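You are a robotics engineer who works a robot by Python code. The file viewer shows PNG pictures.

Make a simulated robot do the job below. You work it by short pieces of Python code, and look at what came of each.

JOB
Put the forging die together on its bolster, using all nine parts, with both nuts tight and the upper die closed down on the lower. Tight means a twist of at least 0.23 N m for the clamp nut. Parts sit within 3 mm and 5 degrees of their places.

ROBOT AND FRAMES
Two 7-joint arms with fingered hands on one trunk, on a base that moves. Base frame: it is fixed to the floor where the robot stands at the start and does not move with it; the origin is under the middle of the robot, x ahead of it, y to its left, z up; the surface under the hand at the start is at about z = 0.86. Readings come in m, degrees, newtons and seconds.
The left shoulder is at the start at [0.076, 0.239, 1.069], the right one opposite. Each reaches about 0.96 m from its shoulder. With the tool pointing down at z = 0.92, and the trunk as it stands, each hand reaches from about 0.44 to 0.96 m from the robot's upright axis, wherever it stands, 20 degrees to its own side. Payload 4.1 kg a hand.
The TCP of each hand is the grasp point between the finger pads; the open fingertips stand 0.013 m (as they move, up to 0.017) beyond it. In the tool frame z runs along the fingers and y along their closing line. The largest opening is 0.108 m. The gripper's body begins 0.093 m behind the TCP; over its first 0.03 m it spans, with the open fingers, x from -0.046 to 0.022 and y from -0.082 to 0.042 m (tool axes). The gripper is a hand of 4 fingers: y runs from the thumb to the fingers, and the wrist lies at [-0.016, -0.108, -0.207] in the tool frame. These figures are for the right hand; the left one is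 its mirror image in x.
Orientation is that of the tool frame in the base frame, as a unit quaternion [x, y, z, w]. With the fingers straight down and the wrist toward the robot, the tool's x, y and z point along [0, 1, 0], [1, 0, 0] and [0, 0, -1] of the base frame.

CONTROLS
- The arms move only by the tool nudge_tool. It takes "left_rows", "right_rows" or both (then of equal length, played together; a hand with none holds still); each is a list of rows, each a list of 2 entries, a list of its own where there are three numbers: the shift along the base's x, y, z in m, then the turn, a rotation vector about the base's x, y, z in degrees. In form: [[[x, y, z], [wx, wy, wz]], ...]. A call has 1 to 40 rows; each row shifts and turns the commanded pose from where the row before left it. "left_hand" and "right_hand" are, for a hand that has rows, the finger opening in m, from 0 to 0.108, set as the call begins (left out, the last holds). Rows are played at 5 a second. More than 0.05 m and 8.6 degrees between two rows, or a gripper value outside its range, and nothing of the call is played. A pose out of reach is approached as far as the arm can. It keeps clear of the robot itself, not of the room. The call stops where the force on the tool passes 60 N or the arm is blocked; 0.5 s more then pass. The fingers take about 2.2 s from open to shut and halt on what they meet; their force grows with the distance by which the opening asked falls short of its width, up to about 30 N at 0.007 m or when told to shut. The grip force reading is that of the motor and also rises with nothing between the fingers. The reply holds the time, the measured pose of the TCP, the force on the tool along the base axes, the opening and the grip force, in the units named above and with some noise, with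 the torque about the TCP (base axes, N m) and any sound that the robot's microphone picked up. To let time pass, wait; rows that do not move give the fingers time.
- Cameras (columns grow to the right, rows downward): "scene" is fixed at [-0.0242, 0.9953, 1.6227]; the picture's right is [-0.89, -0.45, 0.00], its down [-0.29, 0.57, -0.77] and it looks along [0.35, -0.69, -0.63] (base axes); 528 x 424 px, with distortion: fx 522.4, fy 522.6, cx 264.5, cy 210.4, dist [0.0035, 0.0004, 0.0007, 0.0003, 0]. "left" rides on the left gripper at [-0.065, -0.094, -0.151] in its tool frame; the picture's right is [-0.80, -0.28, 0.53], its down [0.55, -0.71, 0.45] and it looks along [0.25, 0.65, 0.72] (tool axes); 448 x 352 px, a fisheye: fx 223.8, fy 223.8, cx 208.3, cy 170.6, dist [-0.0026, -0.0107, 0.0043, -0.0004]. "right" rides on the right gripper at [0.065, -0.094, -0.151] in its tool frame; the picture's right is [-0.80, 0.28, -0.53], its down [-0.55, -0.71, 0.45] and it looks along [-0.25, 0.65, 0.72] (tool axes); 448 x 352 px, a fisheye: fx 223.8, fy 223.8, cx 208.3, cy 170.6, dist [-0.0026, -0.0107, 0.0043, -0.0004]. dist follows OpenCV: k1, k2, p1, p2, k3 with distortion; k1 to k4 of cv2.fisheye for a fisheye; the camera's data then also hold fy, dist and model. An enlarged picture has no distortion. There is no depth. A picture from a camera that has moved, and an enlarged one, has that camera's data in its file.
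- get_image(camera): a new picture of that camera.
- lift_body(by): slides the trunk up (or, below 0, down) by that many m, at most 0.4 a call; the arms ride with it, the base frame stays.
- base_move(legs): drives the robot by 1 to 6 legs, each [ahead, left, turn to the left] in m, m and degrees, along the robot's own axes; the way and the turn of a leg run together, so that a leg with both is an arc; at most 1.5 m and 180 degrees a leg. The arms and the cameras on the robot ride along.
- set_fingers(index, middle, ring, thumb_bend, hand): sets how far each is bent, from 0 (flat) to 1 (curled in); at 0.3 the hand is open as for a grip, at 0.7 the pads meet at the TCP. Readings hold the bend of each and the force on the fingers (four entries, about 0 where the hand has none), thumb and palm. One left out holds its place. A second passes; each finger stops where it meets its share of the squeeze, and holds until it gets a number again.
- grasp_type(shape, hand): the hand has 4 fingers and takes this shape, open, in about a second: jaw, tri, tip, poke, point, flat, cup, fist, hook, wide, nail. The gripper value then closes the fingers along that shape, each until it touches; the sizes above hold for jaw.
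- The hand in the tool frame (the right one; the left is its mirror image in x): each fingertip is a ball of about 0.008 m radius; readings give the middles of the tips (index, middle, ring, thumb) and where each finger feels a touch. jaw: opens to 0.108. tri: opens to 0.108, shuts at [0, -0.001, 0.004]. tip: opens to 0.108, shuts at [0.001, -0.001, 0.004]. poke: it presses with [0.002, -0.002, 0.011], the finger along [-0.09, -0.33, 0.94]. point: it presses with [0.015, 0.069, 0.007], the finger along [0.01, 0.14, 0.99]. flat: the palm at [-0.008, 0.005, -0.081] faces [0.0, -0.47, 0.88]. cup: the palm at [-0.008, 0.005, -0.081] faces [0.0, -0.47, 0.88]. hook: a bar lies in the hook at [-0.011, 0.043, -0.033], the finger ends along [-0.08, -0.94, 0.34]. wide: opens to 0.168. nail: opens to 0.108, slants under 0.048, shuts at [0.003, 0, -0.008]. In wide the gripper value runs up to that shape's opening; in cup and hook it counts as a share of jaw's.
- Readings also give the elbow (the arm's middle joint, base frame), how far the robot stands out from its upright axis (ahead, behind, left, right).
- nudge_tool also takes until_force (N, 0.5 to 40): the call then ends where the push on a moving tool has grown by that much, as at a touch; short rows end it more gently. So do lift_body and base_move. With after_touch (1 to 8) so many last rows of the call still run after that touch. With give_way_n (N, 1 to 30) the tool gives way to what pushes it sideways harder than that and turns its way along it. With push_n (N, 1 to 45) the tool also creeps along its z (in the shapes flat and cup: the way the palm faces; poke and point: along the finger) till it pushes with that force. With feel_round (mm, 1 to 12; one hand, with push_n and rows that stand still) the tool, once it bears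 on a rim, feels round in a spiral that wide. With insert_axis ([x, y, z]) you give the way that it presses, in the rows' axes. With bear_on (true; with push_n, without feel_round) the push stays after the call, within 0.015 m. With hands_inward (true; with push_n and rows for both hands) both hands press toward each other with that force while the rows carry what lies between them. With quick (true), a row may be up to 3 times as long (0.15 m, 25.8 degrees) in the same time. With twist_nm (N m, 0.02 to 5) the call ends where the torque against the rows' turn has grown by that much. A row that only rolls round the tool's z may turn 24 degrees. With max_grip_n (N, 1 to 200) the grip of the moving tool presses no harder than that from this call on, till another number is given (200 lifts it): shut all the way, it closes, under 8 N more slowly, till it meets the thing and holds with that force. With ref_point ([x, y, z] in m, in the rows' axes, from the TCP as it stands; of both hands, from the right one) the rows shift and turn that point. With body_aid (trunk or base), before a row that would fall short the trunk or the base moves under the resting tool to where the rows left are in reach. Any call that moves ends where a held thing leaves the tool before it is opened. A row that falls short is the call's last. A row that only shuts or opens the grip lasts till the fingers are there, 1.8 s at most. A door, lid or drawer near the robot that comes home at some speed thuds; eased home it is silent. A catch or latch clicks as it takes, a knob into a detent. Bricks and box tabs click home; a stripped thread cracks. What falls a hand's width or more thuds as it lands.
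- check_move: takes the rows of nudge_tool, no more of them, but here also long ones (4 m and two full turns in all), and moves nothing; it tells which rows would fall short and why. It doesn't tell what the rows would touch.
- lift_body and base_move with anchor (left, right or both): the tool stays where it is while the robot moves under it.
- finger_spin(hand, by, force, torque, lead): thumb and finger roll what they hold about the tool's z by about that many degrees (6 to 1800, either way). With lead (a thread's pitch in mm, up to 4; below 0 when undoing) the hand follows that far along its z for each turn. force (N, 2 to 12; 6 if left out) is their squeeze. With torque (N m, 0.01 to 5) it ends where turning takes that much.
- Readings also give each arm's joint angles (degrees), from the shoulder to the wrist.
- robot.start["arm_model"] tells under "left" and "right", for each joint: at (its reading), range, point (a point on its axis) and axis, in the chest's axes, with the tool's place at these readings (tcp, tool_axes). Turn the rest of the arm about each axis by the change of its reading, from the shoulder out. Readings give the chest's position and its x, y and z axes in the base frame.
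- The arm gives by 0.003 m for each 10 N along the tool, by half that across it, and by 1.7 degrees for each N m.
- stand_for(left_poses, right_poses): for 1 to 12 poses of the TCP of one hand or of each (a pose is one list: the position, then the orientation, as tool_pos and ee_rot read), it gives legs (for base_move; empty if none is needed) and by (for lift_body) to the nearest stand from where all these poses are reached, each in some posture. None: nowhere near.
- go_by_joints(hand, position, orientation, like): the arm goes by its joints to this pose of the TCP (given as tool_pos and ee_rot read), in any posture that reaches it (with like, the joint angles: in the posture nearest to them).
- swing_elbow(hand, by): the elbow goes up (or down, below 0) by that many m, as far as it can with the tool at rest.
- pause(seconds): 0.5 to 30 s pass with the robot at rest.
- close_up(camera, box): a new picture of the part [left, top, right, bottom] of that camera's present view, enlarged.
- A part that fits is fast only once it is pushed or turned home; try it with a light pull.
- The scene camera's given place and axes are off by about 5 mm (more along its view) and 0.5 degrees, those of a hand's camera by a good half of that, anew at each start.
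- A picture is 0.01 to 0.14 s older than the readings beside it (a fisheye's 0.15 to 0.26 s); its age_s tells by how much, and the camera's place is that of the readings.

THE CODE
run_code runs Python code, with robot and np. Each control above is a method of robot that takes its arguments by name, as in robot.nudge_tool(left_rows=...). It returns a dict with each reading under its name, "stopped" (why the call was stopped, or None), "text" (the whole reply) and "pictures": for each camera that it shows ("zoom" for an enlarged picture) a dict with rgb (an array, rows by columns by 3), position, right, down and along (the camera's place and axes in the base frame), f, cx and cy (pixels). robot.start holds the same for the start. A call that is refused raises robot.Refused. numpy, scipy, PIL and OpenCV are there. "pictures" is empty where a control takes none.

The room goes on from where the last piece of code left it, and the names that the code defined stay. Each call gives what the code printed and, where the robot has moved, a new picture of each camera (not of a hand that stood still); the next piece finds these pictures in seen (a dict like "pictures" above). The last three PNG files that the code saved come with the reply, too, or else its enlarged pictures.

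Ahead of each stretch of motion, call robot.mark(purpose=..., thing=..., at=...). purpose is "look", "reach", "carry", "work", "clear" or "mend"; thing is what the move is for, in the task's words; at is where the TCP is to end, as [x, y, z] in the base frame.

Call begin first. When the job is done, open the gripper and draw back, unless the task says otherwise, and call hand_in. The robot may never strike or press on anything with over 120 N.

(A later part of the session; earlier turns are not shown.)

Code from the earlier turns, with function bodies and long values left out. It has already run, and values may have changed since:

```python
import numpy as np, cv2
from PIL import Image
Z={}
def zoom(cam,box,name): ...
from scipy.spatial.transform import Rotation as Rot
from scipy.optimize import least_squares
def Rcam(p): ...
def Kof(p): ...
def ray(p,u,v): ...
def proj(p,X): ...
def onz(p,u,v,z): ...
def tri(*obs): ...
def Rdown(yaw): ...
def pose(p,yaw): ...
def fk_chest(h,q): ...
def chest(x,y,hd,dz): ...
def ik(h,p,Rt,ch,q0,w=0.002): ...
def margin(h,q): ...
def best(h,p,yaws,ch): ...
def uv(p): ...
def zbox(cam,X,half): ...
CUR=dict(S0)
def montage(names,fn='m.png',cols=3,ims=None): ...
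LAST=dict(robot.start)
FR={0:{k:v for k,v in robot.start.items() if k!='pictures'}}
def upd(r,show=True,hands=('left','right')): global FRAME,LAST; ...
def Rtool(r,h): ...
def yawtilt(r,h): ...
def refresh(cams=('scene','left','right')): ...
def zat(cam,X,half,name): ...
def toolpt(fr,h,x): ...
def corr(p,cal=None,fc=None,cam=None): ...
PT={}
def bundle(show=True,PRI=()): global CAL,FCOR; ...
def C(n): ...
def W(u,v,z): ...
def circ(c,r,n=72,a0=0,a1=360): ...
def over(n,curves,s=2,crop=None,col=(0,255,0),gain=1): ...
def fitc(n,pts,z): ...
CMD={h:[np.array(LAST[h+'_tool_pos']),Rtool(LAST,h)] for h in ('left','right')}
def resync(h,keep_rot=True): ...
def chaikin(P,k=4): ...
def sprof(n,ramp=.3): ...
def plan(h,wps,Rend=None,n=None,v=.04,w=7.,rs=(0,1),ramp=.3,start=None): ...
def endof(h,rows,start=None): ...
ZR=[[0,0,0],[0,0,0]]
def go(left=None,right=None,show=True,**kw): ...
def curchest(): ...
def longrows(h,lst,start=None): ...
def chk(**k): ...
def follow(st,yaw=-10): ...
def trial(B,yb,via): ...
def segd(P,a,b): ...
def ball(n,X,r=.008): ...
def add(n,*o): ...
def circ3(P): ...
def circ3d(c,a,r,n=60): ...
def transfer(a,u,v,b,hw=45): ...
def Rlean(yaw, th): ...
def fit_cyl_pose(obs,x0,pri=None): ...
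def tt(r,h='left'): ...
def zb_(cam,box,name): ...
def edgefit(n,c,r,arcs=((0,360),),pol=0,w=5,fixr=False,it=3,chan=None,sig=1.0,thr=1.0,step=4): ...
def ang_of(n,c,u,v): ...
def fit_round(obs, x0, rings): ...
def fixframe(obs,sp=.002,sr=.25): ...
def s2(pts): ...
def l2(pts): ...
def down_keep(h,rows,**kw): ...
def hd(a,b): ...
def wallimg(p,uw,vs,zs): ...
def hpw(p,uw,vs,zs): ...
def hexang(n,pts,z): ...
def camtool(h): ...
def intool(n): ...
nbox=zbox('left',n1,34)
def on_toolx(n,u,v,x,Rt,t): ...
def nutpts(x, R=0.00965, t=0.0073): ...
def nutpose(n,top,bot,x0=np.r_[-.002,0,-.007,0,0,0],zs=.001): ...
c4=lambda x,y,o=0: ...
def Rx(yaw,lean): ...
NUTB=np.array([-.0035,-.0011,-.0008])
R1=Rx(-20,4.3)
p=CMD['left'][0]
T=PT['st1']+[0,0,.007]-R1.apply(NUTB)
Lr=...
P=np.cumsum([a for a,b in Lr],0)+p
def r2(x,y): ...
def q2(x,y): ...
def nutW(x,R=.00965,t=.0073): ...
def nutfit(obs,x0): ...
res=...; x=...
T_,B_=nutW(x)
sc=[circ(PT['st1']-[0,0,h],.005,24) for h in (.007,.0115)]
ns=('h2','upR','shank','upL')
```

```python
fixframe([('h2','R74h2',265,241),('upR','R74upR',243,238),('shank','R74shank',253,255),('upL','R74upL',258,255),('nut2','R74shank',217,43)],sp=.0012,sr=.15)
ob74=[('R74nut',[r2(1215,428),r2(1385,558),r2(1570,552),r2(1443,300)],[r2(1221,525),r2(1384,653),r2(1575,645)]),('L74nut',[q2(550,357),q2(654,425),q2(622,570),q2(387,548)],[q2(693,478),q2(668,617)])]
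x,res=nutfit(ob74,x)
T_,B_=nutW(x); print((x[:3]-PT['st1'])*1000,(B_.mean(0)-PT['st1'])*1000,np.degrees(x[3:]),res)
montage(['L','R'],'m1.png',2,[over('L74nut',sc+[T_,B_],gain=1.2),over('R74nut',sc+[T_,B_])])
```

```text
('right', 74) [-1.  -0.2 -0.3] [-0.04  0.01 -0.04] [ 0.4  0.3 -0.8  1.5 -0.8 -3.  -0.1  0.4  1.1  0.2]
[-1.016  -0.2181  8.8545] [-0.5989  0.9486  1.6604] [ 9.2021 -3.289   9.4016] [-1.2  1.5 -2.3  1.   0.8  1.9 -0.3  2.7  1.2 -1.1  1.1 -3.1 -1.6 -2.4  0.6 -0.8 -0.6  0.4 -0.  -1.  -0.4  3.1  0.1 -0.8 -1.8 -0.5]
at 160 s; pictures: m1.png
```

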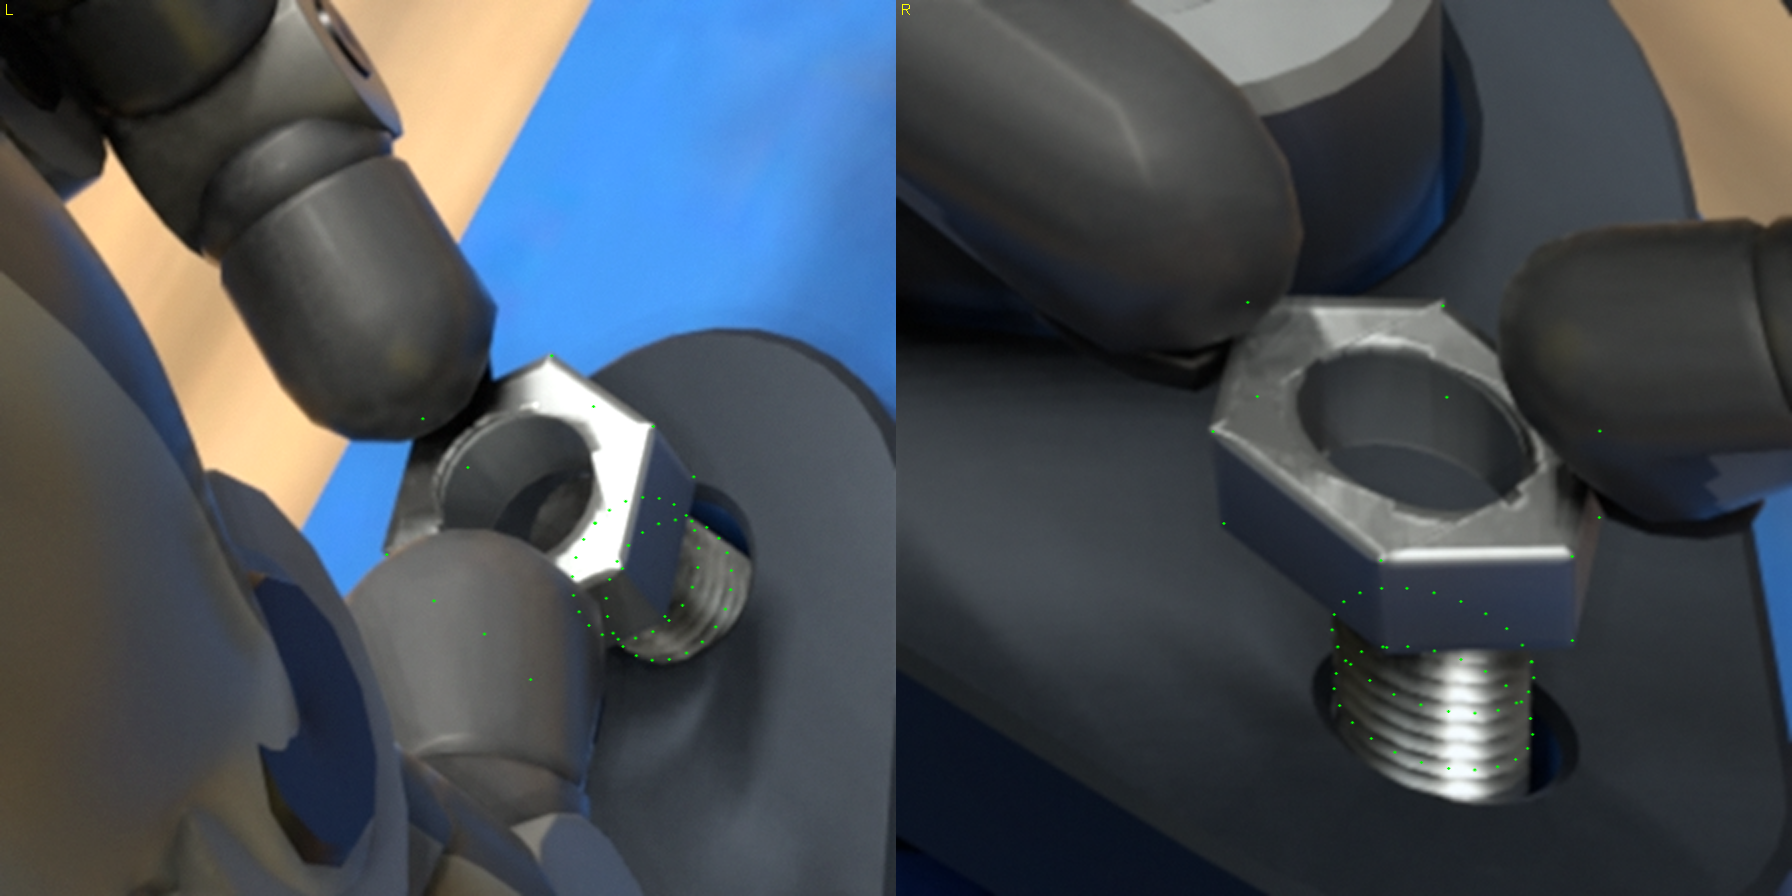

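```python
rbox1=zbox('right',PT['st1']+[0,0,.003],12)
Lr=[[[.0009,-.0002,0],[0,0,0]]]+[[[0,0,-.0008],[0,0,0]]]*9
r=down_keep('left',Lr,until_force=2)
r=upd(robot.pause(seconds=.5),hands=('left',)); tt(r)
zb_('left',nbox,'L76'); zb_('right',rbox1,'R76')
montage(['L','R'],'m1.png',2,[over('L76',[],gain=1.2),over('R76',[])])
```

```text
t 162.6 stopped: stopped in row 10 (left hand): the force on the tool changed by as much as was asked; the commanded pose now lies on the row's line, as far along as the tool got frame 75
   ["left joints allow a turn about the tool's z of: [250.0, -80.0]", "stopped in row 10 (left hand): the force on the tool changed by as much as was asked; the commanded pose now lies on the row's line, as far along as the tool got"]
  left [0.2785 0.127  0.956 ] yaw/tilt [-20.05   3.87  -1.34] F [-0.4, 0.4, -0.2] M [-0.05, -0.03, -0.02] open 0.0081 grip 5.0 ff [4.2, 0.0, 0.0, 0.1, 4.2, 0.0]
   cmd [0.2802 0.1247 0.9533] meas-cmd mm [-1.7  2.3  2.7] rot [ 0.13  0.16 -0.04] elbow [0.1995, 0.5256, 1.1866] q [100.0, 35.6, -80.2, 138.6, 54.8, -79.6, 98.2]
   tips [[-0.0026, 0.0123, -0.0069], [0.0086, -0.0031, -0.0616], [0.0276, -0.0052, -0.0703], [-0.0012, -0.0132, -0.0083]] touch [[-0.0006, 0.0093, 0.0001], None, None, [-0.0009, -0.0084, 0.0002]] meanF None
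t 163.1 stopped: None frame 76
  left [0.2785 0.1272 0.9559] yaw/tilt [-20.05   3.87  -1.34] F [0.0, 0.0, -0.6] M [-0.02, -0.02, 0.01] open 0.0085 grip 4.1 ff [3.7, 0.0, 0.1, 0.1, 3.6, 0.0]
   tips [[-0.0024, 0.0122, -0.0068], [0.0098, -0.0028, -0.0608], [0.0268, -0.0069, -0.0688], [-0.0013, -0.0129, -0.0094]] touch [[-0.0012, 0.0085, 0.0002], None, None, [0.0, -0.007, -0.0005]] meanF [0.17, 0.29, -0.05]
at 163 s; pictures: scene, left, m1.png
```

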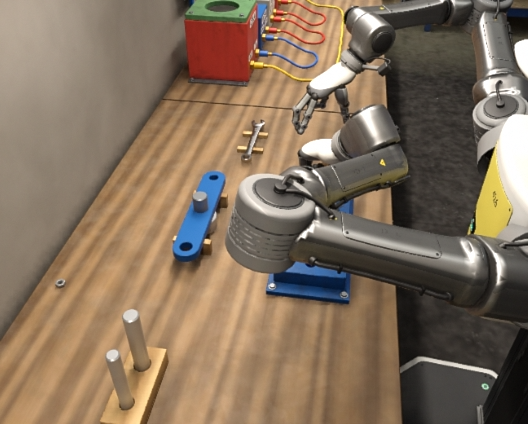

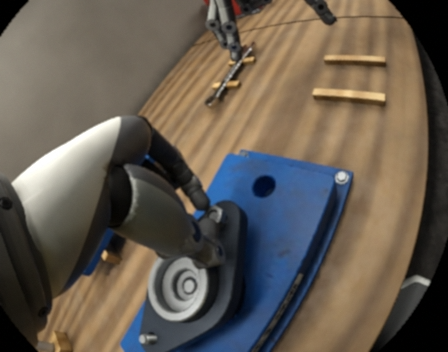

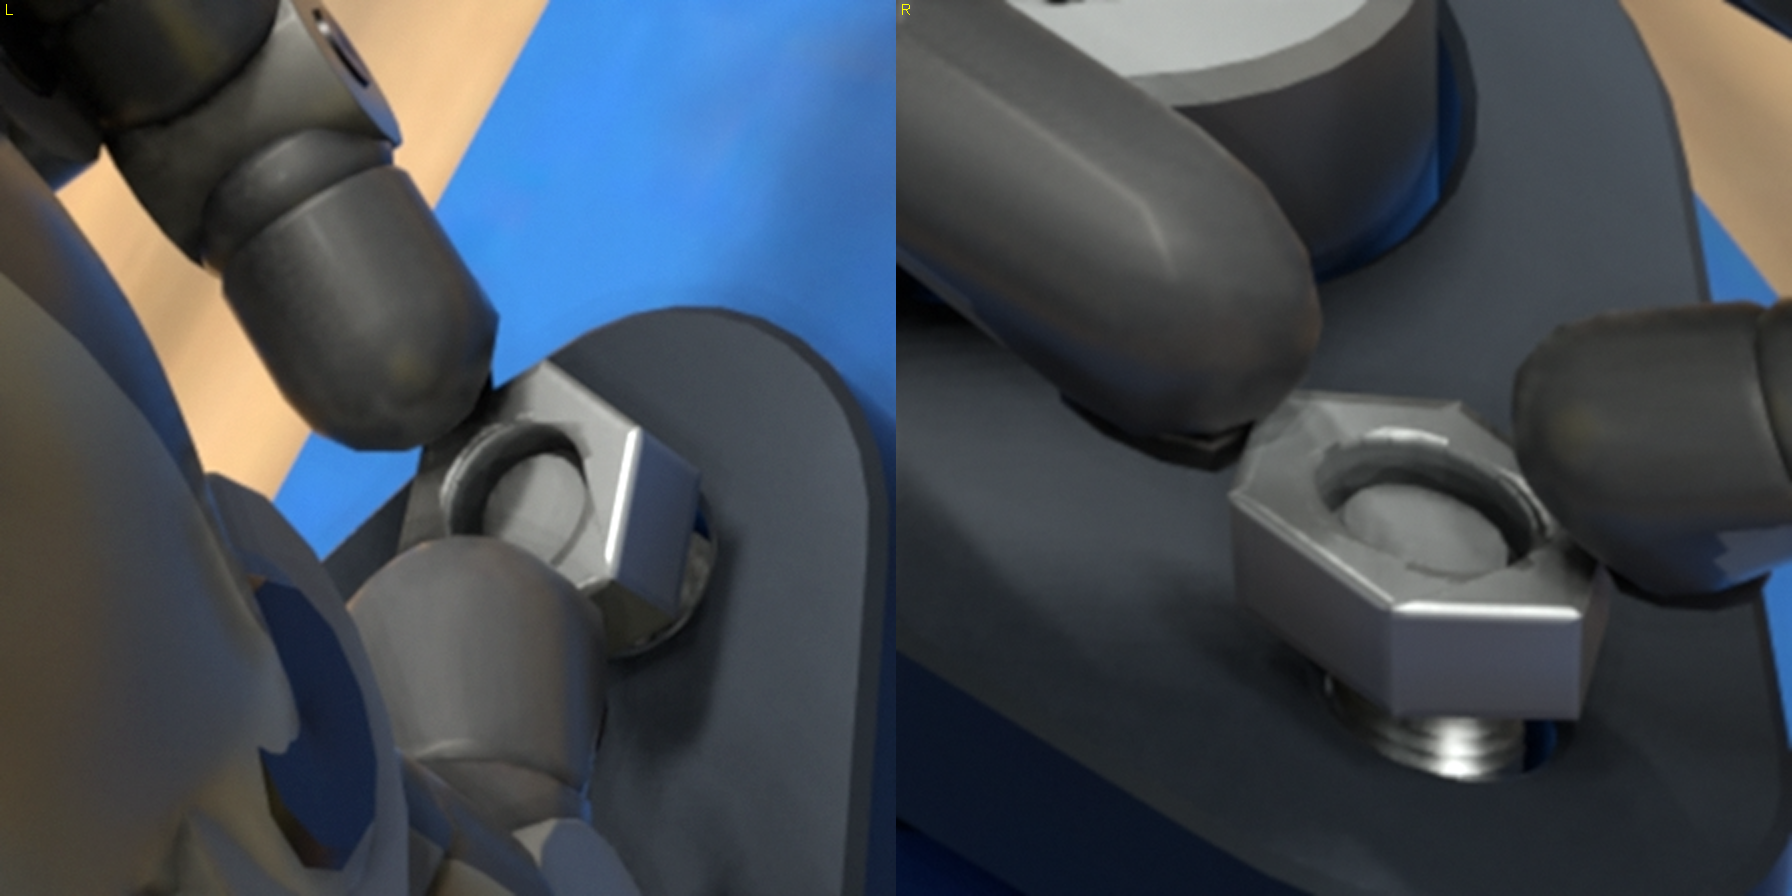

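```python
d,res=fit_round([('R74nut','h',[r2(*a) for a in [(1312,688),(1360,775),(1470,803),(1560,785),(1578,742),(1532,680)]]),('L74nut','h',[q2(*a) for a in [(700,485),(745,525),(755,570),(720,640),(665,665),(625,652)]])],dict(x=PT['st1'][0],y=PT['st1'][1],z=.942,r=.007),{'h':lambda d:(d['z'],d['r'])}); print(d,res,PT['st1'])
def samecam(n,ref):  # static camera: reuse the corrected pose of picture ref
    for k in ('position','right','down','along','frame'): Z[n][k]=Z[ref][k]
samecam('R76','R74nut')
x,res=nutfit([('R76',[r2(1232,492),r2(1396,610),r2(1578,612),r2(1460,402),r2(1290,392)],[r2(1236,600),r2(1392,714),r2(1578,719)]),('L76',[q2(546,360),q2(640,430),q2(608,582),q2(398,552)],[q2(700,472),q2(678,618)])],np.r_[PT['st1']+[0,0,.004],0,0,np.radians(10)])
T_,B_=nutW(x); print(x[:3],(x[:3]-PT['st1'])*1000,np.degrees(x[3:]),res)
def nut_on_stud(n,st,top,bot,z0=.955,a0=10):
    p=C(n)
    def f(x):
        T,B=nutW(np.r_[st[0]+x[2],st[1]+x[3],x[0],0,0,x[1]]); res=[]
        for V_,pts in ((T,top),(B,bot)):
            q=proj(p,V_)
            for pt in pts: e=q-pt; res.append(e[np.linalg.norm(e,axis=1).argmin()])
        return np.r_[np.concatenate(res),x[2:]/.0001]
    s=least_squares(f,[z0,np.radians(a0),0,0],x_scale=[.001,.05,.001,.001],loss='soft_l1',f_scale=2); return s.x[0],np.degrees(s.x[1]),s.fun.round(1)
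print(nut_on_stud('R76',PT['st1'],[r2(1232,492),r2(1396,610),r2(1578,612),r2(1460,402),r2(1290,392)],[r2(1236,600),r2(1392,714),r2(1578,719)]))
print('nut in tool',onz(intool('L76'),259,252,-.0012)*1000)
```

```text
{'x': np.float64(0.2776), 'y': np.float64(0.121), 'z': np.float64(0.9428), 'r': np.float64(0.0066)} [-1.8 -7.  -1.   0.1 -0.5 -1.1  1.4  2.8  0.5  0.2  0.7  2.3] [0.277  0.122  0.9542]
[0.2768 0.1218 0.956 ] [-0.2083 -0.1967  1.7959] [ 3.1315 -1.8896  6.6435] [ -2.1   5.9  -6.    6.6  -2.1   7.7   1.8   1.5  -9.    0.9   0.6   0.5  -1.5   1.   -2.1  -0.8  -5.5  -2.6  -5.5  -0.9  -6.3  -3.8 -11.5   2.6  -9.9   0.
 -14.6  -1.4]
(np.float64(0.9563476088217555), np.float64(8.113562198247788), array([ 0.2,  1.6, -1.9,  0.2,  1.2,  2.4,  1. ,  1.6, -9.1, -0. ,  1.1, -1.2,  0.9, -2.7, -0.4, -3.6, -0.1, -0.1]))
nut in tool [-4.619  -0.0067 -1.2   ]
at 163 s; pictures: none, as the robot has not moved
```

```python
CMD['left'][0][2]=.9555
tg=CMD['left'][0]+[-.0006,-.0032,.0025]
robot.mark(purpose='work',thing='first clamp nut',at=[float(x) for x in tg])
r=go([ZR]+plan('left',[tg],-20,n=3),left_hand=.03); tt(r)
r=upd(robot.grasp_type(shape='tip',hand='left'),hands=('left',)); tt(r)
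r=go([ZR],left_hand=.023); tt(r)
refresh(); rbox1=zbox('right',PT['st1']-[0,0,.002],14); zb_('left',nbox,'L79'); zb_('right',rbox1,'R79'); samecam('R79','R74nut')
montage(['L','R'],'m1.png',2,[over('L79',[],gain=1.2),over('R79',[])])
```

```text
t 165.3 stopped: None frame 77
   ["left joints allow a turn about the tool's z of: [250.0, -100.0]"]
  left [0.277  0.1218 0.9576] yaw/tilt [-20.04   0.19   0.13] F [-0.1, -0.2, 0.1] M [0.0, -0.02, 0.0] open 0.0284 grip 0.1 ff [0.1, 0.0, 0.0, 0.1, 0.1, 0.1]
   cmd [0.2796 0.1215 0.958 ] meas-cmd mm [-2.6  0.3 -0.4] rot [ 0.13 -0.19 -0.04] elbow [0.1992, 0.519, 1.1939] q [101.4, 34.9, -78.8, 136.0, 61.3, -78.6, 95.8]
   tips [[-0.0019, 0.0224, -0.0074], [0.0091, -0.0041, -0.0518], [0.0268, -0.0066, -0.0599], [0.0004, -0.0226, -0.0086]] touch None meanF None
t 166.2 stopped: None frame 78
  left [0.2769 0.122  0.9574] yaw/tilt [-20.04   0.19   0.13] F [0.1, -0.7, 0.3] M [0.0, 0.03, -0.03] open 0.1008 grip 0.2 ff [0.1, 0.0, 0.0, 0.0, 0.0, 0.1]
   tips [[0.0003, 0.06, 0.0033], [0.0091, -0.0041, -0.0518], [0.0268, -0.0066, -0.0599], [0.0069, -0.0577, 0.0028]] touch None meanF None
t 168.5 stopped: None frame 79
   ["left joints allow a turn about the tool's z of: [250.0, -100.0]"]
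  left [0.2769 0.122  0.9574] yaw/tilt [-20.04   0.19   0.13] F [-1.1, 0.4, -0.5] M [0.01, 0.0, -0.01] open 0.0234 grip 0.1 ff [0.0, 0.0, 0.0, 0.0, 0.0, 0.1]
   cmd [0.2796 0.1215 0.958 ] meas-cmd mm [-2.7  0.5 -0.6] rot [ 0.13 -0.19 -0.04] elbow [0.1992, 0.519, 1.1939] q [101.3, 34.9, -78.8, 136.1, 61.3, -78.6, 95.8]
   tips [[0.0002, 0.0187, 0.0044], [0.0095, -0.0045, -0.0513], [0.0267, -0.0079, -0.0598], [0.0013, -0.0202, 0.003]] touch None meanF [0.07, -0.06, 0.0]
at 168 s; pictures: scene, left, m1.png
```

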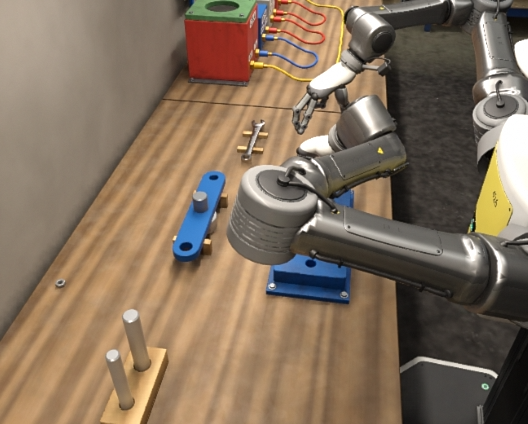

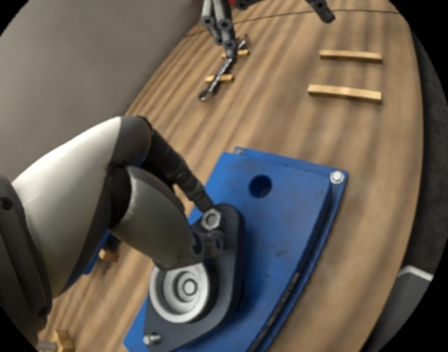

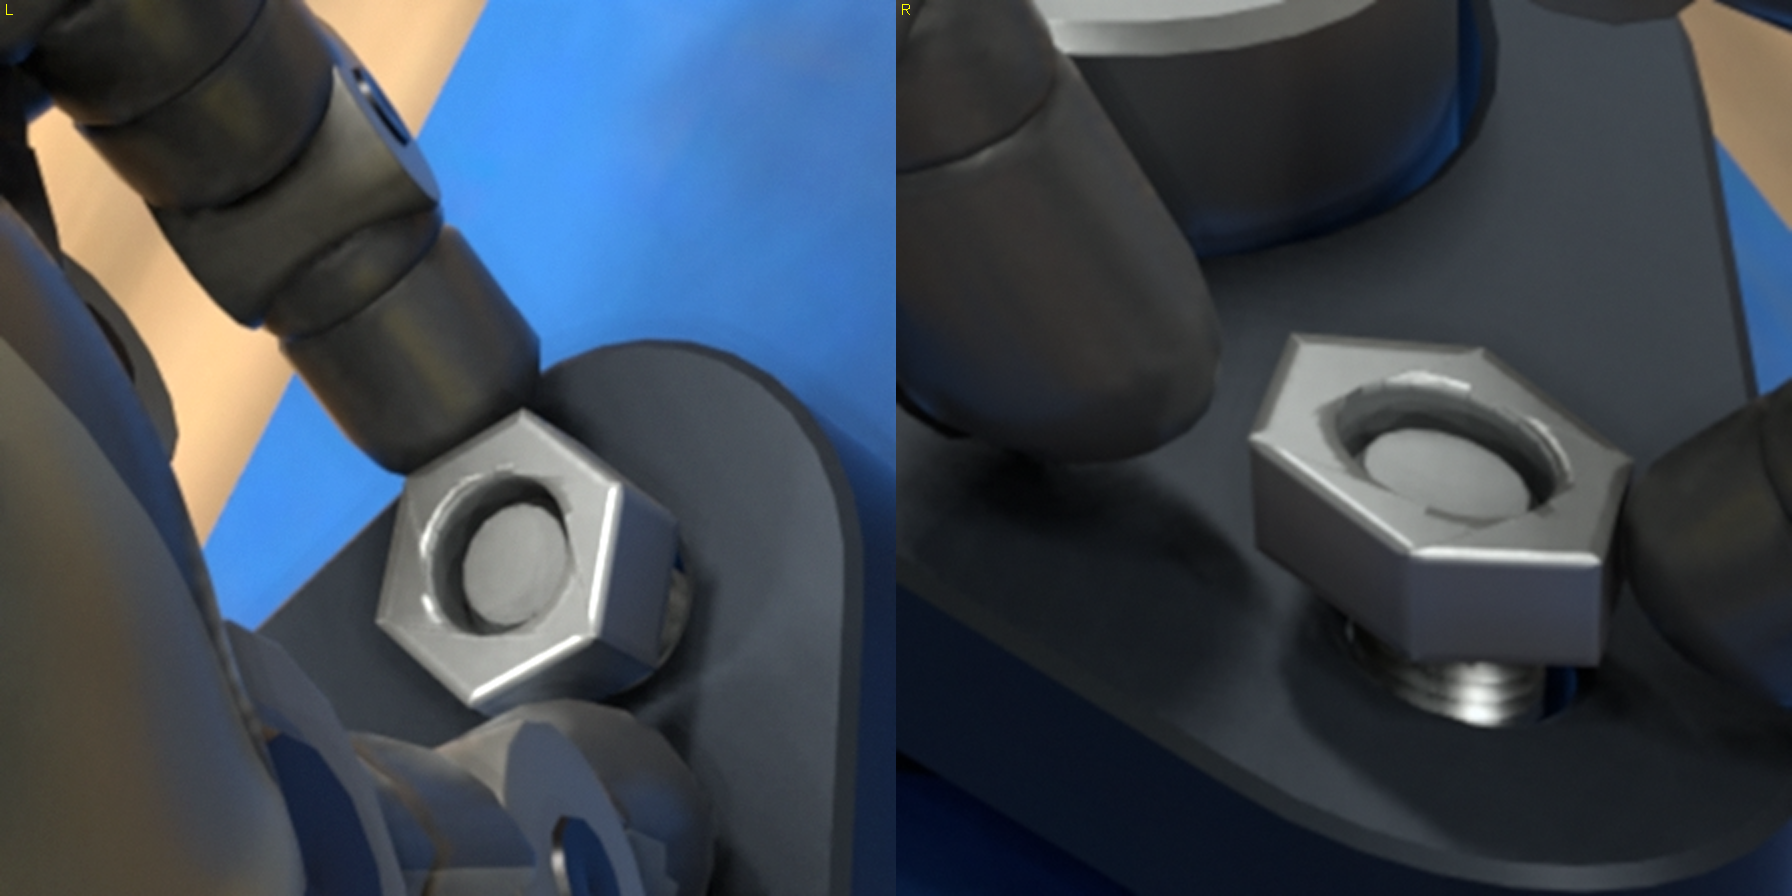

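```python
import inspect
refresh()
zb_('right',rbox1,'R79'); samecam('R79','R74nut')
zb_('left',nbox,'L79')
zat('scene',np.array([.257,.185,.93]),50,'S79')
montage(['R79','L79','S79'],'m.png',3)
Image.fromarray(np.hstack([cv2.resize(CUR[c]['rgb'],None,fx=1.4 if c!='scene' else 1.4*352/424,fy=1.4 if c!='scene' else 1.4*352/424)[:492] for c in ('scene','left','right')])).save('a.png')
```

```text
at 168 s; pictures: m.png, a.png
```

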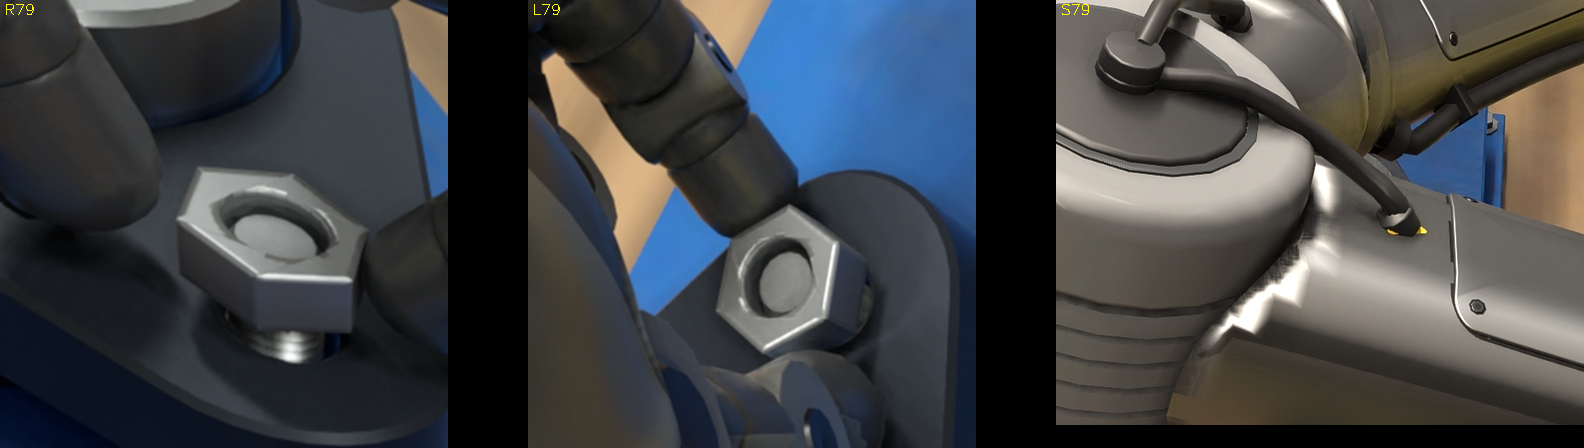

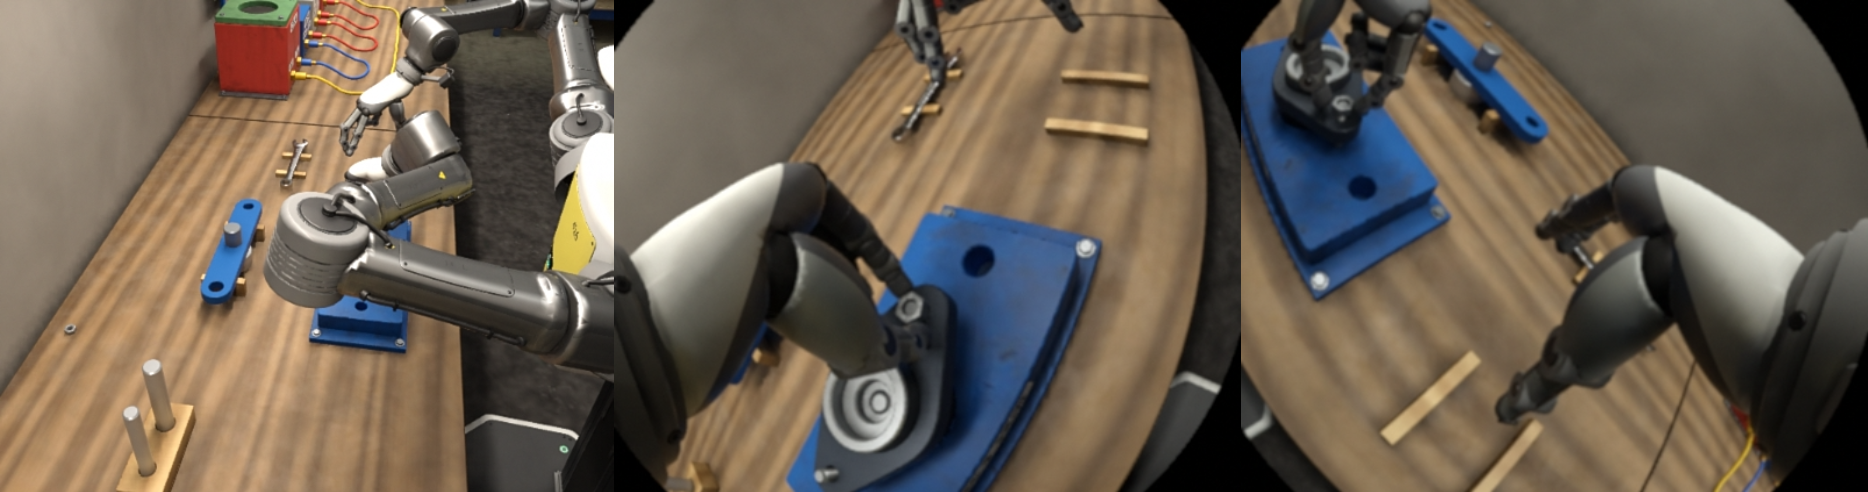

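```python
robot.mark(purpose='work',thing='first clamp nut',at=[0.277,0.122,0.954])
r=robot.finger_spin(hand='left',by=720,lead=1.5,force=5,torque=0.1); upd(r,hands=('left',)); tt(r)
refresh()
zb_('right',rbox1,'R80'); samecam('R80','R74nut')
zb_('left',nbox,'L80')
montage(['R79','R80','L79','L80'],'m.png',4)
```

```text
t 213.2 stopped: None frame 80
   ['fingers rolled: 720.0', 'strokes: 5']
  left [0.2782 0.1214 0.9568] yaw/tilt [160.21   0.42  -0.4 ] F [0.1, -0.4, -1.1] M [-0.02, -0.01, 0.02] open 0.0208 grip 0.0 ff [0.1, 0.0, 0.0, 0.1, 0.1, 0.0]
   tips [[0.0002, 0.0187, 0.0044], [0.0092, -0.0039, -0.0517], [0.0267, -0.0073, -0.06], [0.0016, -0.0191, 0.0031]] touch None meanF [0.24, 0.3, 0.25]
at 213 s; pictures: scene, left, m.png
```

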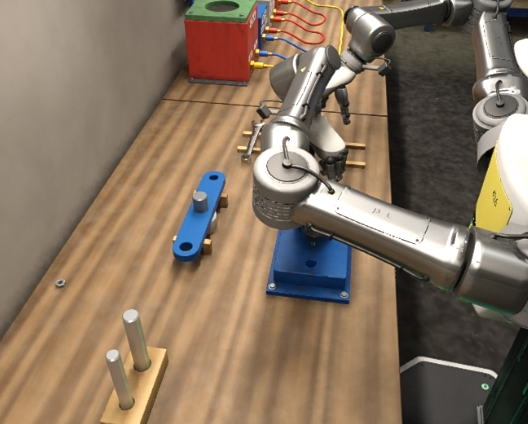

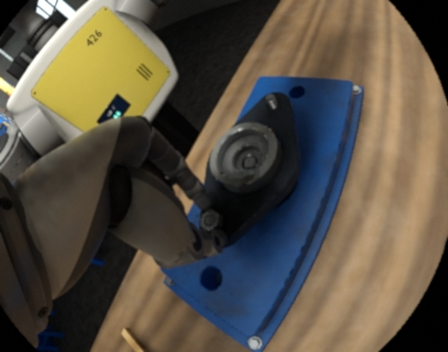

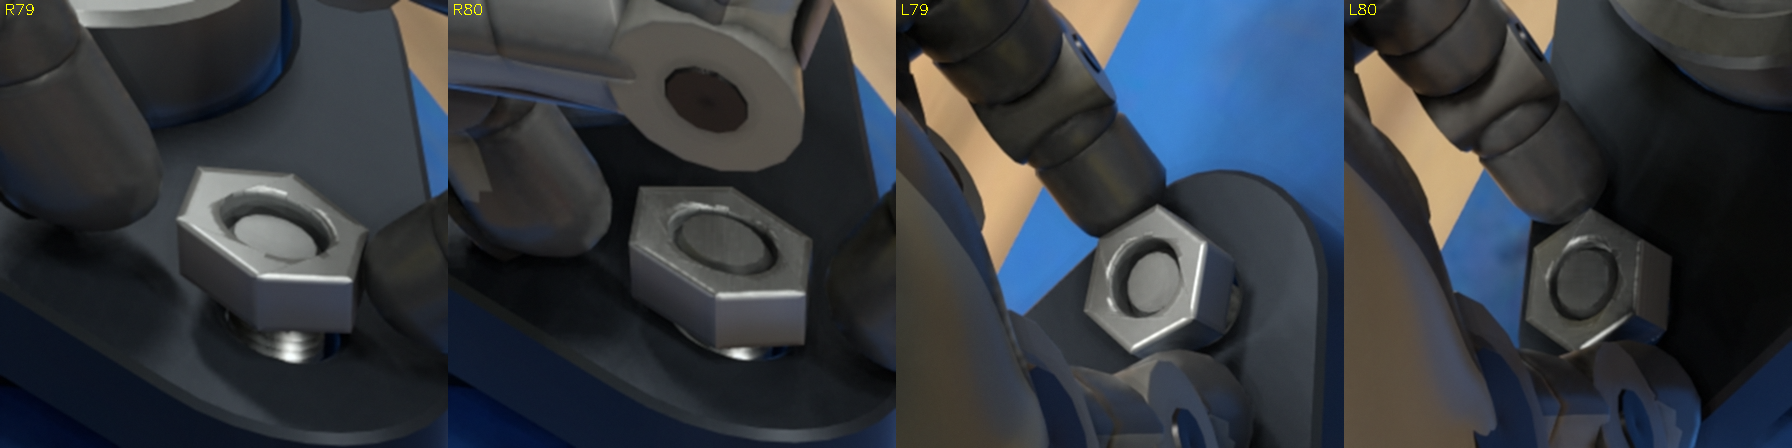

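```python
print(LAST['text'])
Image.fromarray(cv2.resize(CUR['right']['rgb'],None,fx=2,fy=2,interpolation=cv2.INTER_CUBIC)).save('a.png')
zb_('scene',[200,0,460,210],'S80'); Image.fromarray(cv2.resize(Z['S80']['rgb'],None,fx=1.7,fy=1.7,interpolation=cv2.INTER_CUBIC)).save('b.png')
montage(['R79','R80'],'m.png',2,[cv2.resize(Z[n]['rgb'],None,fx=2,fy=2,interpolation=cv2.INTER_CUBIC) for n in ('R79','R80')])
```

```text
t: 213.2
left_tool_pos: [0.2782, 0.1214, 0.9568]
left_ee_rot: [-0.575, 0.818, -0.005, 0.001]
left_wrist_force: [0.1, -0.4, -1.1]
left_mean force: [0.24, 0.3, 0.25]
left_moment: [-0.02, -0.01, 0.02]
left_opening: 0.0208
left_grasp_force: 0.0
left_shape: tip
left_bend: [0.61, 0.93, 0.95, 0.62]
left_finger forces: [0.1, 0.0, 0.0, 0.1, 0.1, 0.0]
left_fingertips: [[0.0002, 0.0187, 0.0044], [0.0092, -0.0039, -0.0517], [0.0267, -0.0073, -0.06], [0.0016, -0.0191, 0.0031]]
left_joint angles: [97.9, 12.8, -61.7, 87.2, 131.2, -114.7, -106.8]
left_elbow: [0.2364, 0.3863, 1.1363]
right_tool_pos: [0.3479, -0.0788, 0.983]
right_ee_rot: [0.423, 0.906, -0.001, 0.0]
right_wrist_force: [-0.7, 0.0, -0.1]
right_mean force: [0.09, 0.01, -0.09]
right_moment: [0.03, 0.01, -0.02]
right_opening: 0.1057
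right_grasp_force: 0.0
right_shape: tri
right_bend: [0.3, 0.3, 0.95, 0.31]
right_finger forces: [0.0, 0.0, 0.0, 0.0, 0.0, 0.0]
right_fingertips: [[0.009, 0.061, 0.0033], [-0.0103, 0.0613, 0.0038], [-0.0266, -0.0082, -0.06], [-0.0071, -0.061, 0.0023]]
right_joint angles: [72.2, 106.8, -62.9, 123.1, -76.9, 51.7, -170.2]
right_elbow: [0.075, -0.4269, 1.2001]
trunk travel left (down, up): [-0.575, 0.365]
robot x, y, heading: [-0.1824, 0.1311, 13.1]
stands out: [0.588, 0.289, 0.308, 0.683]
chest position: [-0.1766, 0.1295, 1.0681]
chest axes: [[0.9747, 0.2234, -0.0035], [-0.2234, 0.9747, 0.0024], [0.004, -0.0015, 1.0]]
fingers rolled: 720.0
strokes: 5
at 213 s; pictures: a.png, b.png, m.png
```

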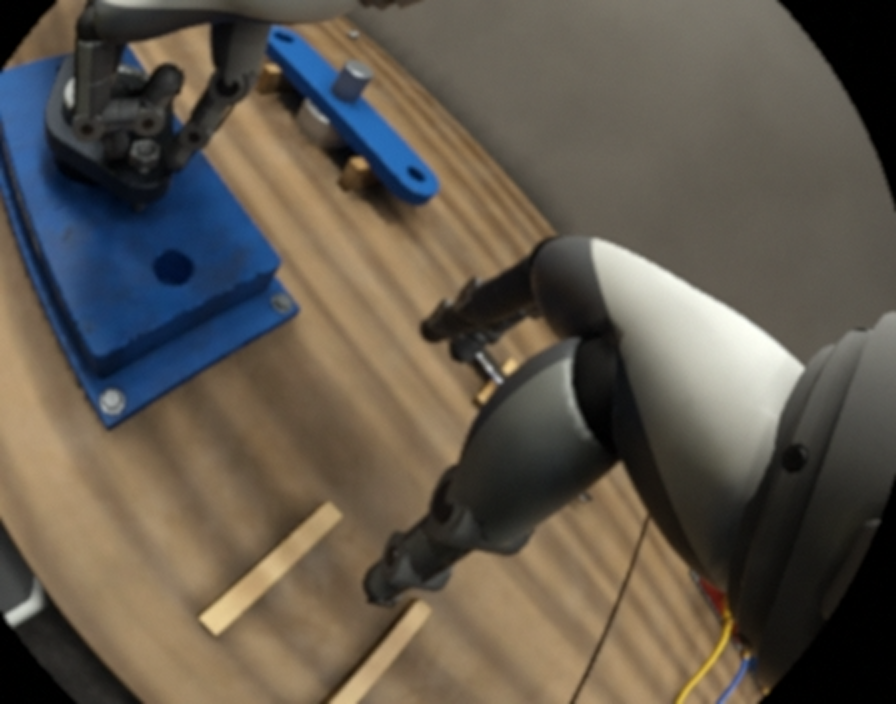

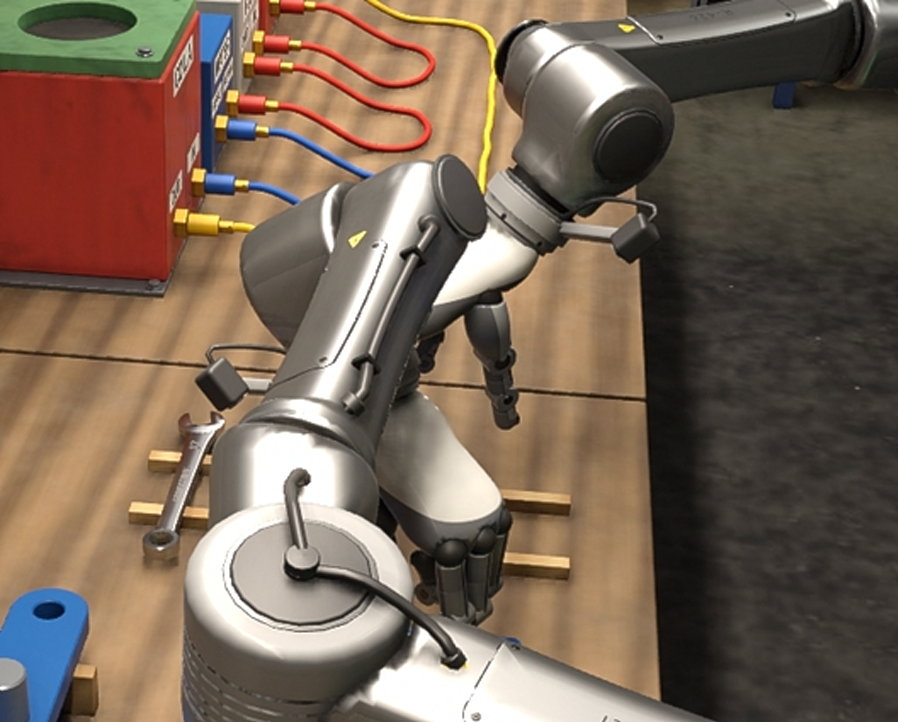

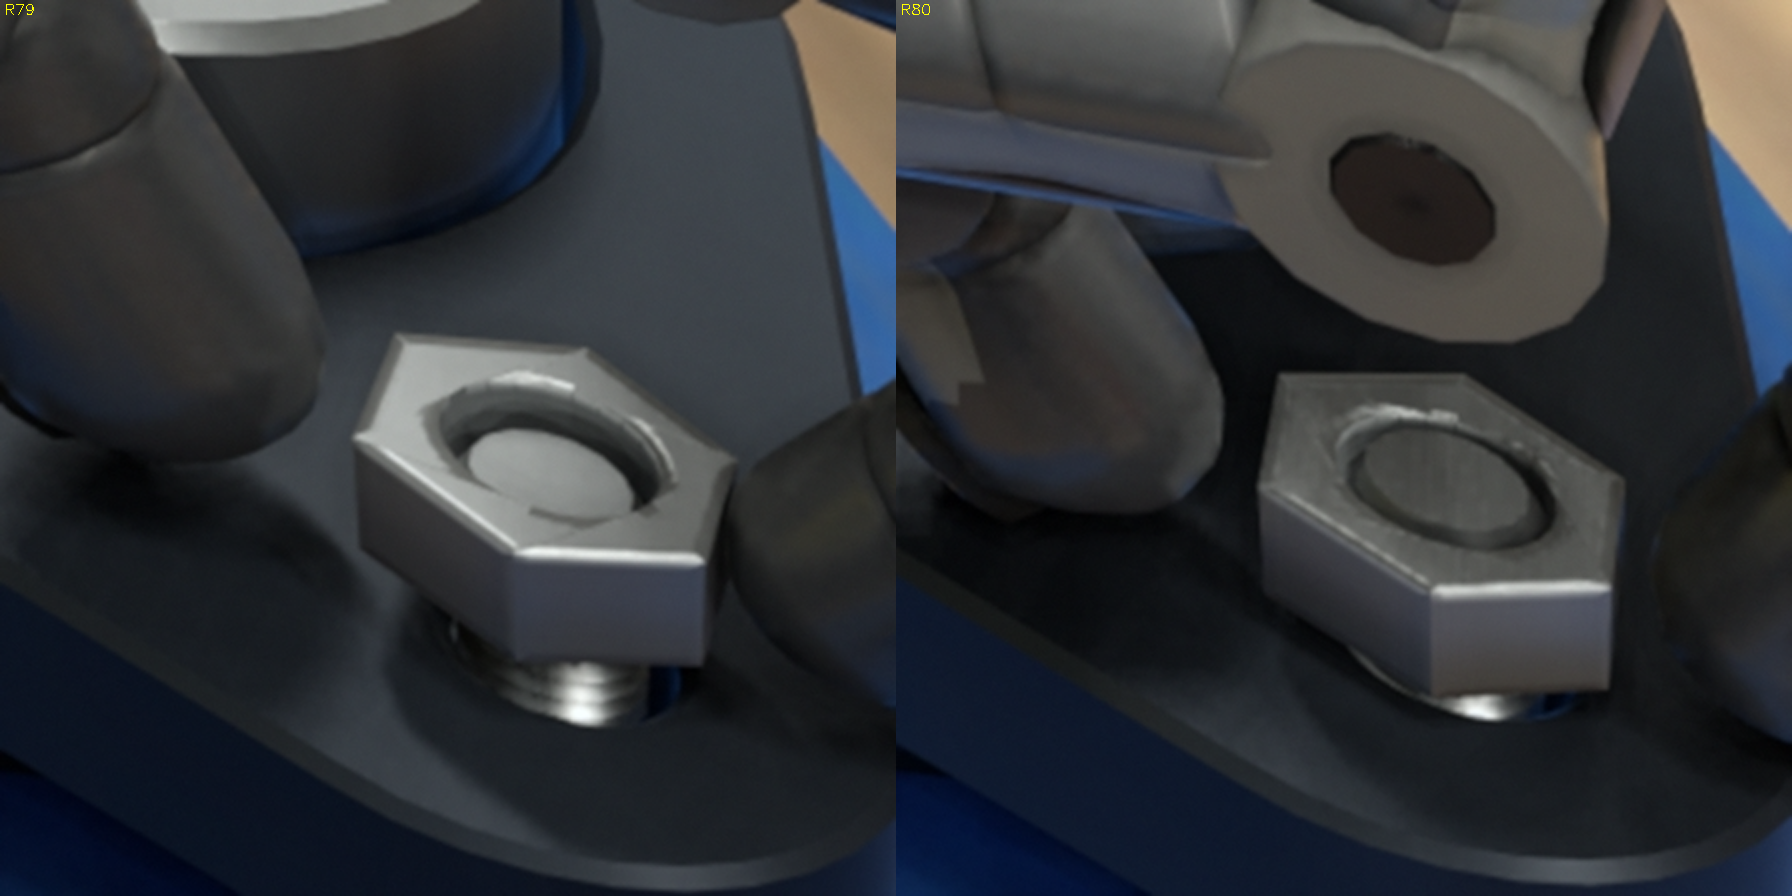

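```python
def h2(*pts,ox=0): return [np.array([(x-ox)/2-.25,y/2-.25]) for x,y in pts]
st=PT['st1']
print(nut_on_stud('R79',st,h2((398,333),(585,347),(737,462),(703,558),(515,556),(356,438)),h2((703,666),(515,657),(360,548))))
print(nut_on_stud('R80',st,h2((1280,374),(1466,374),(1623,478),(1611,588),(1432,594),(1259,484),ox=896),h2((1609,690),(1432,694),(1263,596),ox=896)))
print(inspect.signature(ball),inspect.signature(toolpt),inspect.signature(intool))
# fingertip balls by readings, overlaid on the right camera's view
r=FR[80]; Rt=Rtool(r,'left'); p=np.array(r['left_tool_pos'])
tips=[p+Rt.apply(t) for t in np.array(r['left_fingertips'])[[0,3]]]; print(tips)
p=C('R80')
for t in tips: print(proj(p,t)*2)
print(p['position'],np.linalg.norm(p['position']-st),p['f'])
```

```text
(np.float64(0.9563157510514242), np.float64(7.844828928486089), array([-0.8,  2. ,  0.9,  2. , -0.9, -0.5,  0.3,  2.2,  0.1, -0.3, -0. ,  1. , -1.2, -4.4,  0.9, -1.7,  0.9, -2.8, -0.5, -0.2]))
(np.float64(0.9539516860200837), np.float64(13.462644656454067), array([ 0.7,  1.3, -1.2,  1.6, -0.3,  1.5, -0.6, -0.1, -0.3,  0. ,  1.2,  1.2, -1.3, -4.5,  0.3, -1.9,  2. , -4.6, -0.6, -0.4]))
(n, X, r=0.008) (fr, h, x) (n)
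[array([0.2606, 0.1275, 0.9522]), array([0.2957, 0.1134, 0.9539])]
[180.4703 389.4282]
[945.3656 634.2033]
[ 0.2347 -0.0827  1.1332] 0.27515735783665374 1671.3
at 213 s; pictures: none, as the robot has not moved
```

```python
zat('left',PT['st2']-[0,0,.01],16,'L80b')
r=robot.finger_spin(hand='left',by=720,lead=1.25,force=5,torque=0.1); upd(r,hands=('left',)); tt(r); print(r['left_joint angles'],r['left_elbow'])
refresh()
zb_('right',rbox1,'R81'); samecam('R81','R74nut')
zb_('left',nbox,'L81'); zat('left',PT['st2']-[0,0,.01],16,'L81b')
montage(['R80','R81','L81','L80b','L81b'],'m.png',3)
```

```text
t 262.4 stopped: the grip shut on nothing frame 81
   ['fingers rolled: 304.0', 'strokes: 3', 'stopped: the grip shut on nothing']
  left [0.277  0.1245 0.9646] yaw/tilt [47.54 -0.67 -1.09] F [0.5, 1.1, 0.5] M [0.05, 0.01, 0.01] open 0.0 grip 4.9 ff [0.0, 0.0, 0.0, 0.0, 0.0, 0.1]
   tips [[-0.0015, 0.0049, 0.0046], [0.0095, -0.0032, -0.0622], [0.0264, -0.0064, -0.0686], [-0.0011, -0.0071, 0.0033]] touch None meanF [0.35, 1.32, 0.85]
[122.9, 21.3, -85.9, 121.5, 97.5, -95.4, 156.0] [0.1817, 0.3831, 1.2973]
at 262 s; pictures: scene, left, m.png
```

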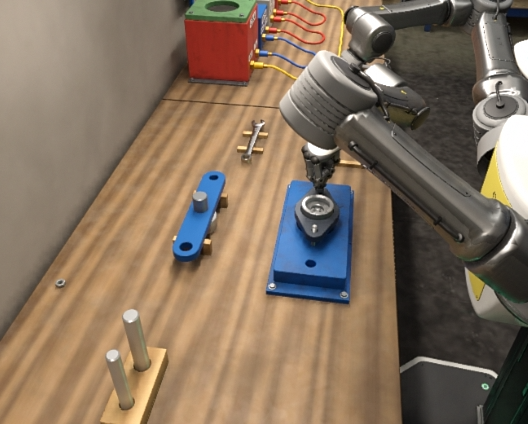

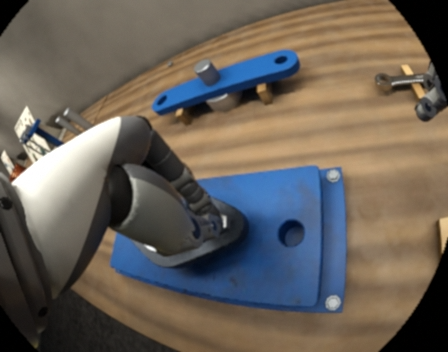

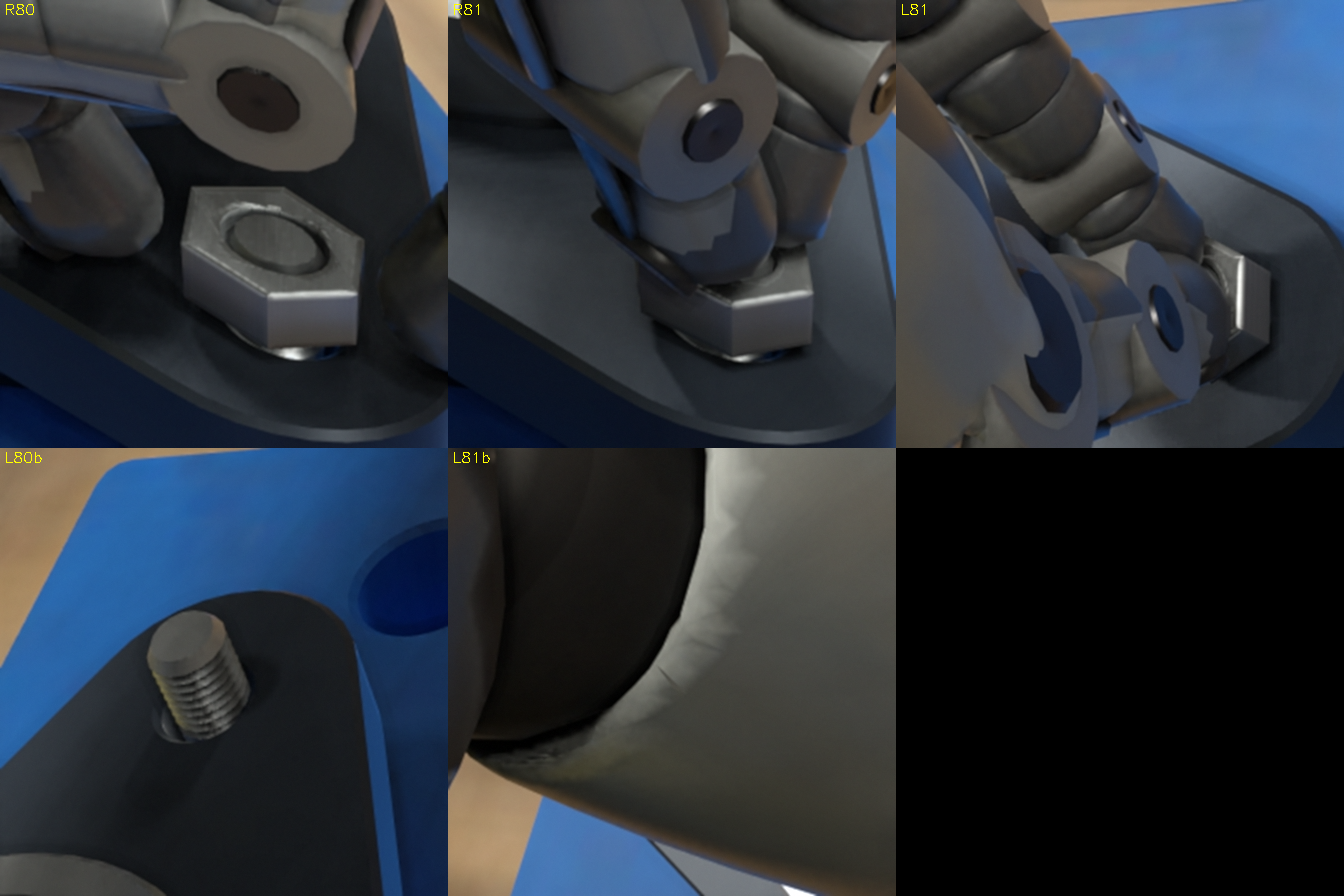

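```python
resync('left'); print(CMD['left'][0],yawtilt(LAST,'left'))
r=LAST; Rt=Rtool(r,'left'); p=np.array(r['left_tool_pos'])
tips=[p+Rt.apply(t) for t in np.array(r['left_fingertips'])[[0,3]]]; print(tips)
T,B=nutW([st[0],st[1],.953,0,0,np.radians(0)]); print(T-[st[0],st[1],0])
montage(['R81','L81'],'m.png',2,[over('R81',[ball('R81',t) for t in tips],gain=1.5),over('L81',[ball('L81',t) for t in tips],gain=1.5)])
S=np.array([.2775,.122,.954])
for y0,y1 in ((47,-193),(20,-160),(0,-180)):
    rows=longrows('left',[(S,y0),(S,(y0+y1)/2),(S,y1),(S,(y0+y1)/2),(S,y0)],None)
    print(y0,y1,len(rows),chk(left_rows=rows))
print(robot.start['arm_model']['left'])
```

```text
[0.277  0.1245 0.9646] [47.54 -0.67 -1.09]
[array([0.2814, 0.127 , 0.9599]), array([0.273 , 0.1185, 0.9615])]
[[ 0.0096  0.      0.953 ]
 [ 0.0048  0.0084  0.953 ]
 [-0.0048  0.0084  0.953 ]
 [-0.0096  0.      0.953 ]
 [-0.0048 -0.0084  0.953 ]
 [ 0.0048 -0.0084  0.953 ]]
47 -193 5 ["left hand would fall short: row 1, 2, 5 (row 1: the arm would meet the robot's body; short by 0.004 m and 27.0 degrees; another posture of the arm reaches the last pose; with body_aid the robot looks for a place from which the rows are in reach)"]
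20 -160 5 ['every row is in reach']
0 -180 5 ['every row is in reach']
{'at': [17.14, 101.25, 32.57, 112.31, 101.96, -97.64, 32.3], 'range': [[-66.0, 170.0], [-23.0, 147.0], [-147.0, 147.0], [2.0, 144.0], [-164.0, 164.0], [-115.0, 115.0], [-172.0, 172.0]], 'point': [[0.0662, 0.1634, 0.0009], [0.0726, 0.2367, 0.002], [0.076, 0.3492, 0.0251], [0.1044, 0.6061, 0.1026], [0.1748, 0.5765, 0.1821], [0.3339, 0.5121, 0.3408], [0.3672, 0.5123, 0.2971]], 'axis': [[0.0011, -0.9547, -0.2975], [0.9546, -0.0877, 0.2848], [-0.0298, -0.979, -0.2016], [0.7637, 0.1078, -0.6365], [-0.5853, 0.5317, -0.6122], [-0.4247, -0.8442, -0.327], [-0.6067, -0.0027, 0.7949]], 'slides': [False, False, False, False, False, False, False], 'tcp': [0.4434, 0.4966, 0.1345], 'tool_axes': [[-0.0001, 1.0, 0.0033], [1.0, 0.0001, 0.0061], [0.0061, 0.0033, -1.0]]}
at 262 s; pictures: scene, m.png
```

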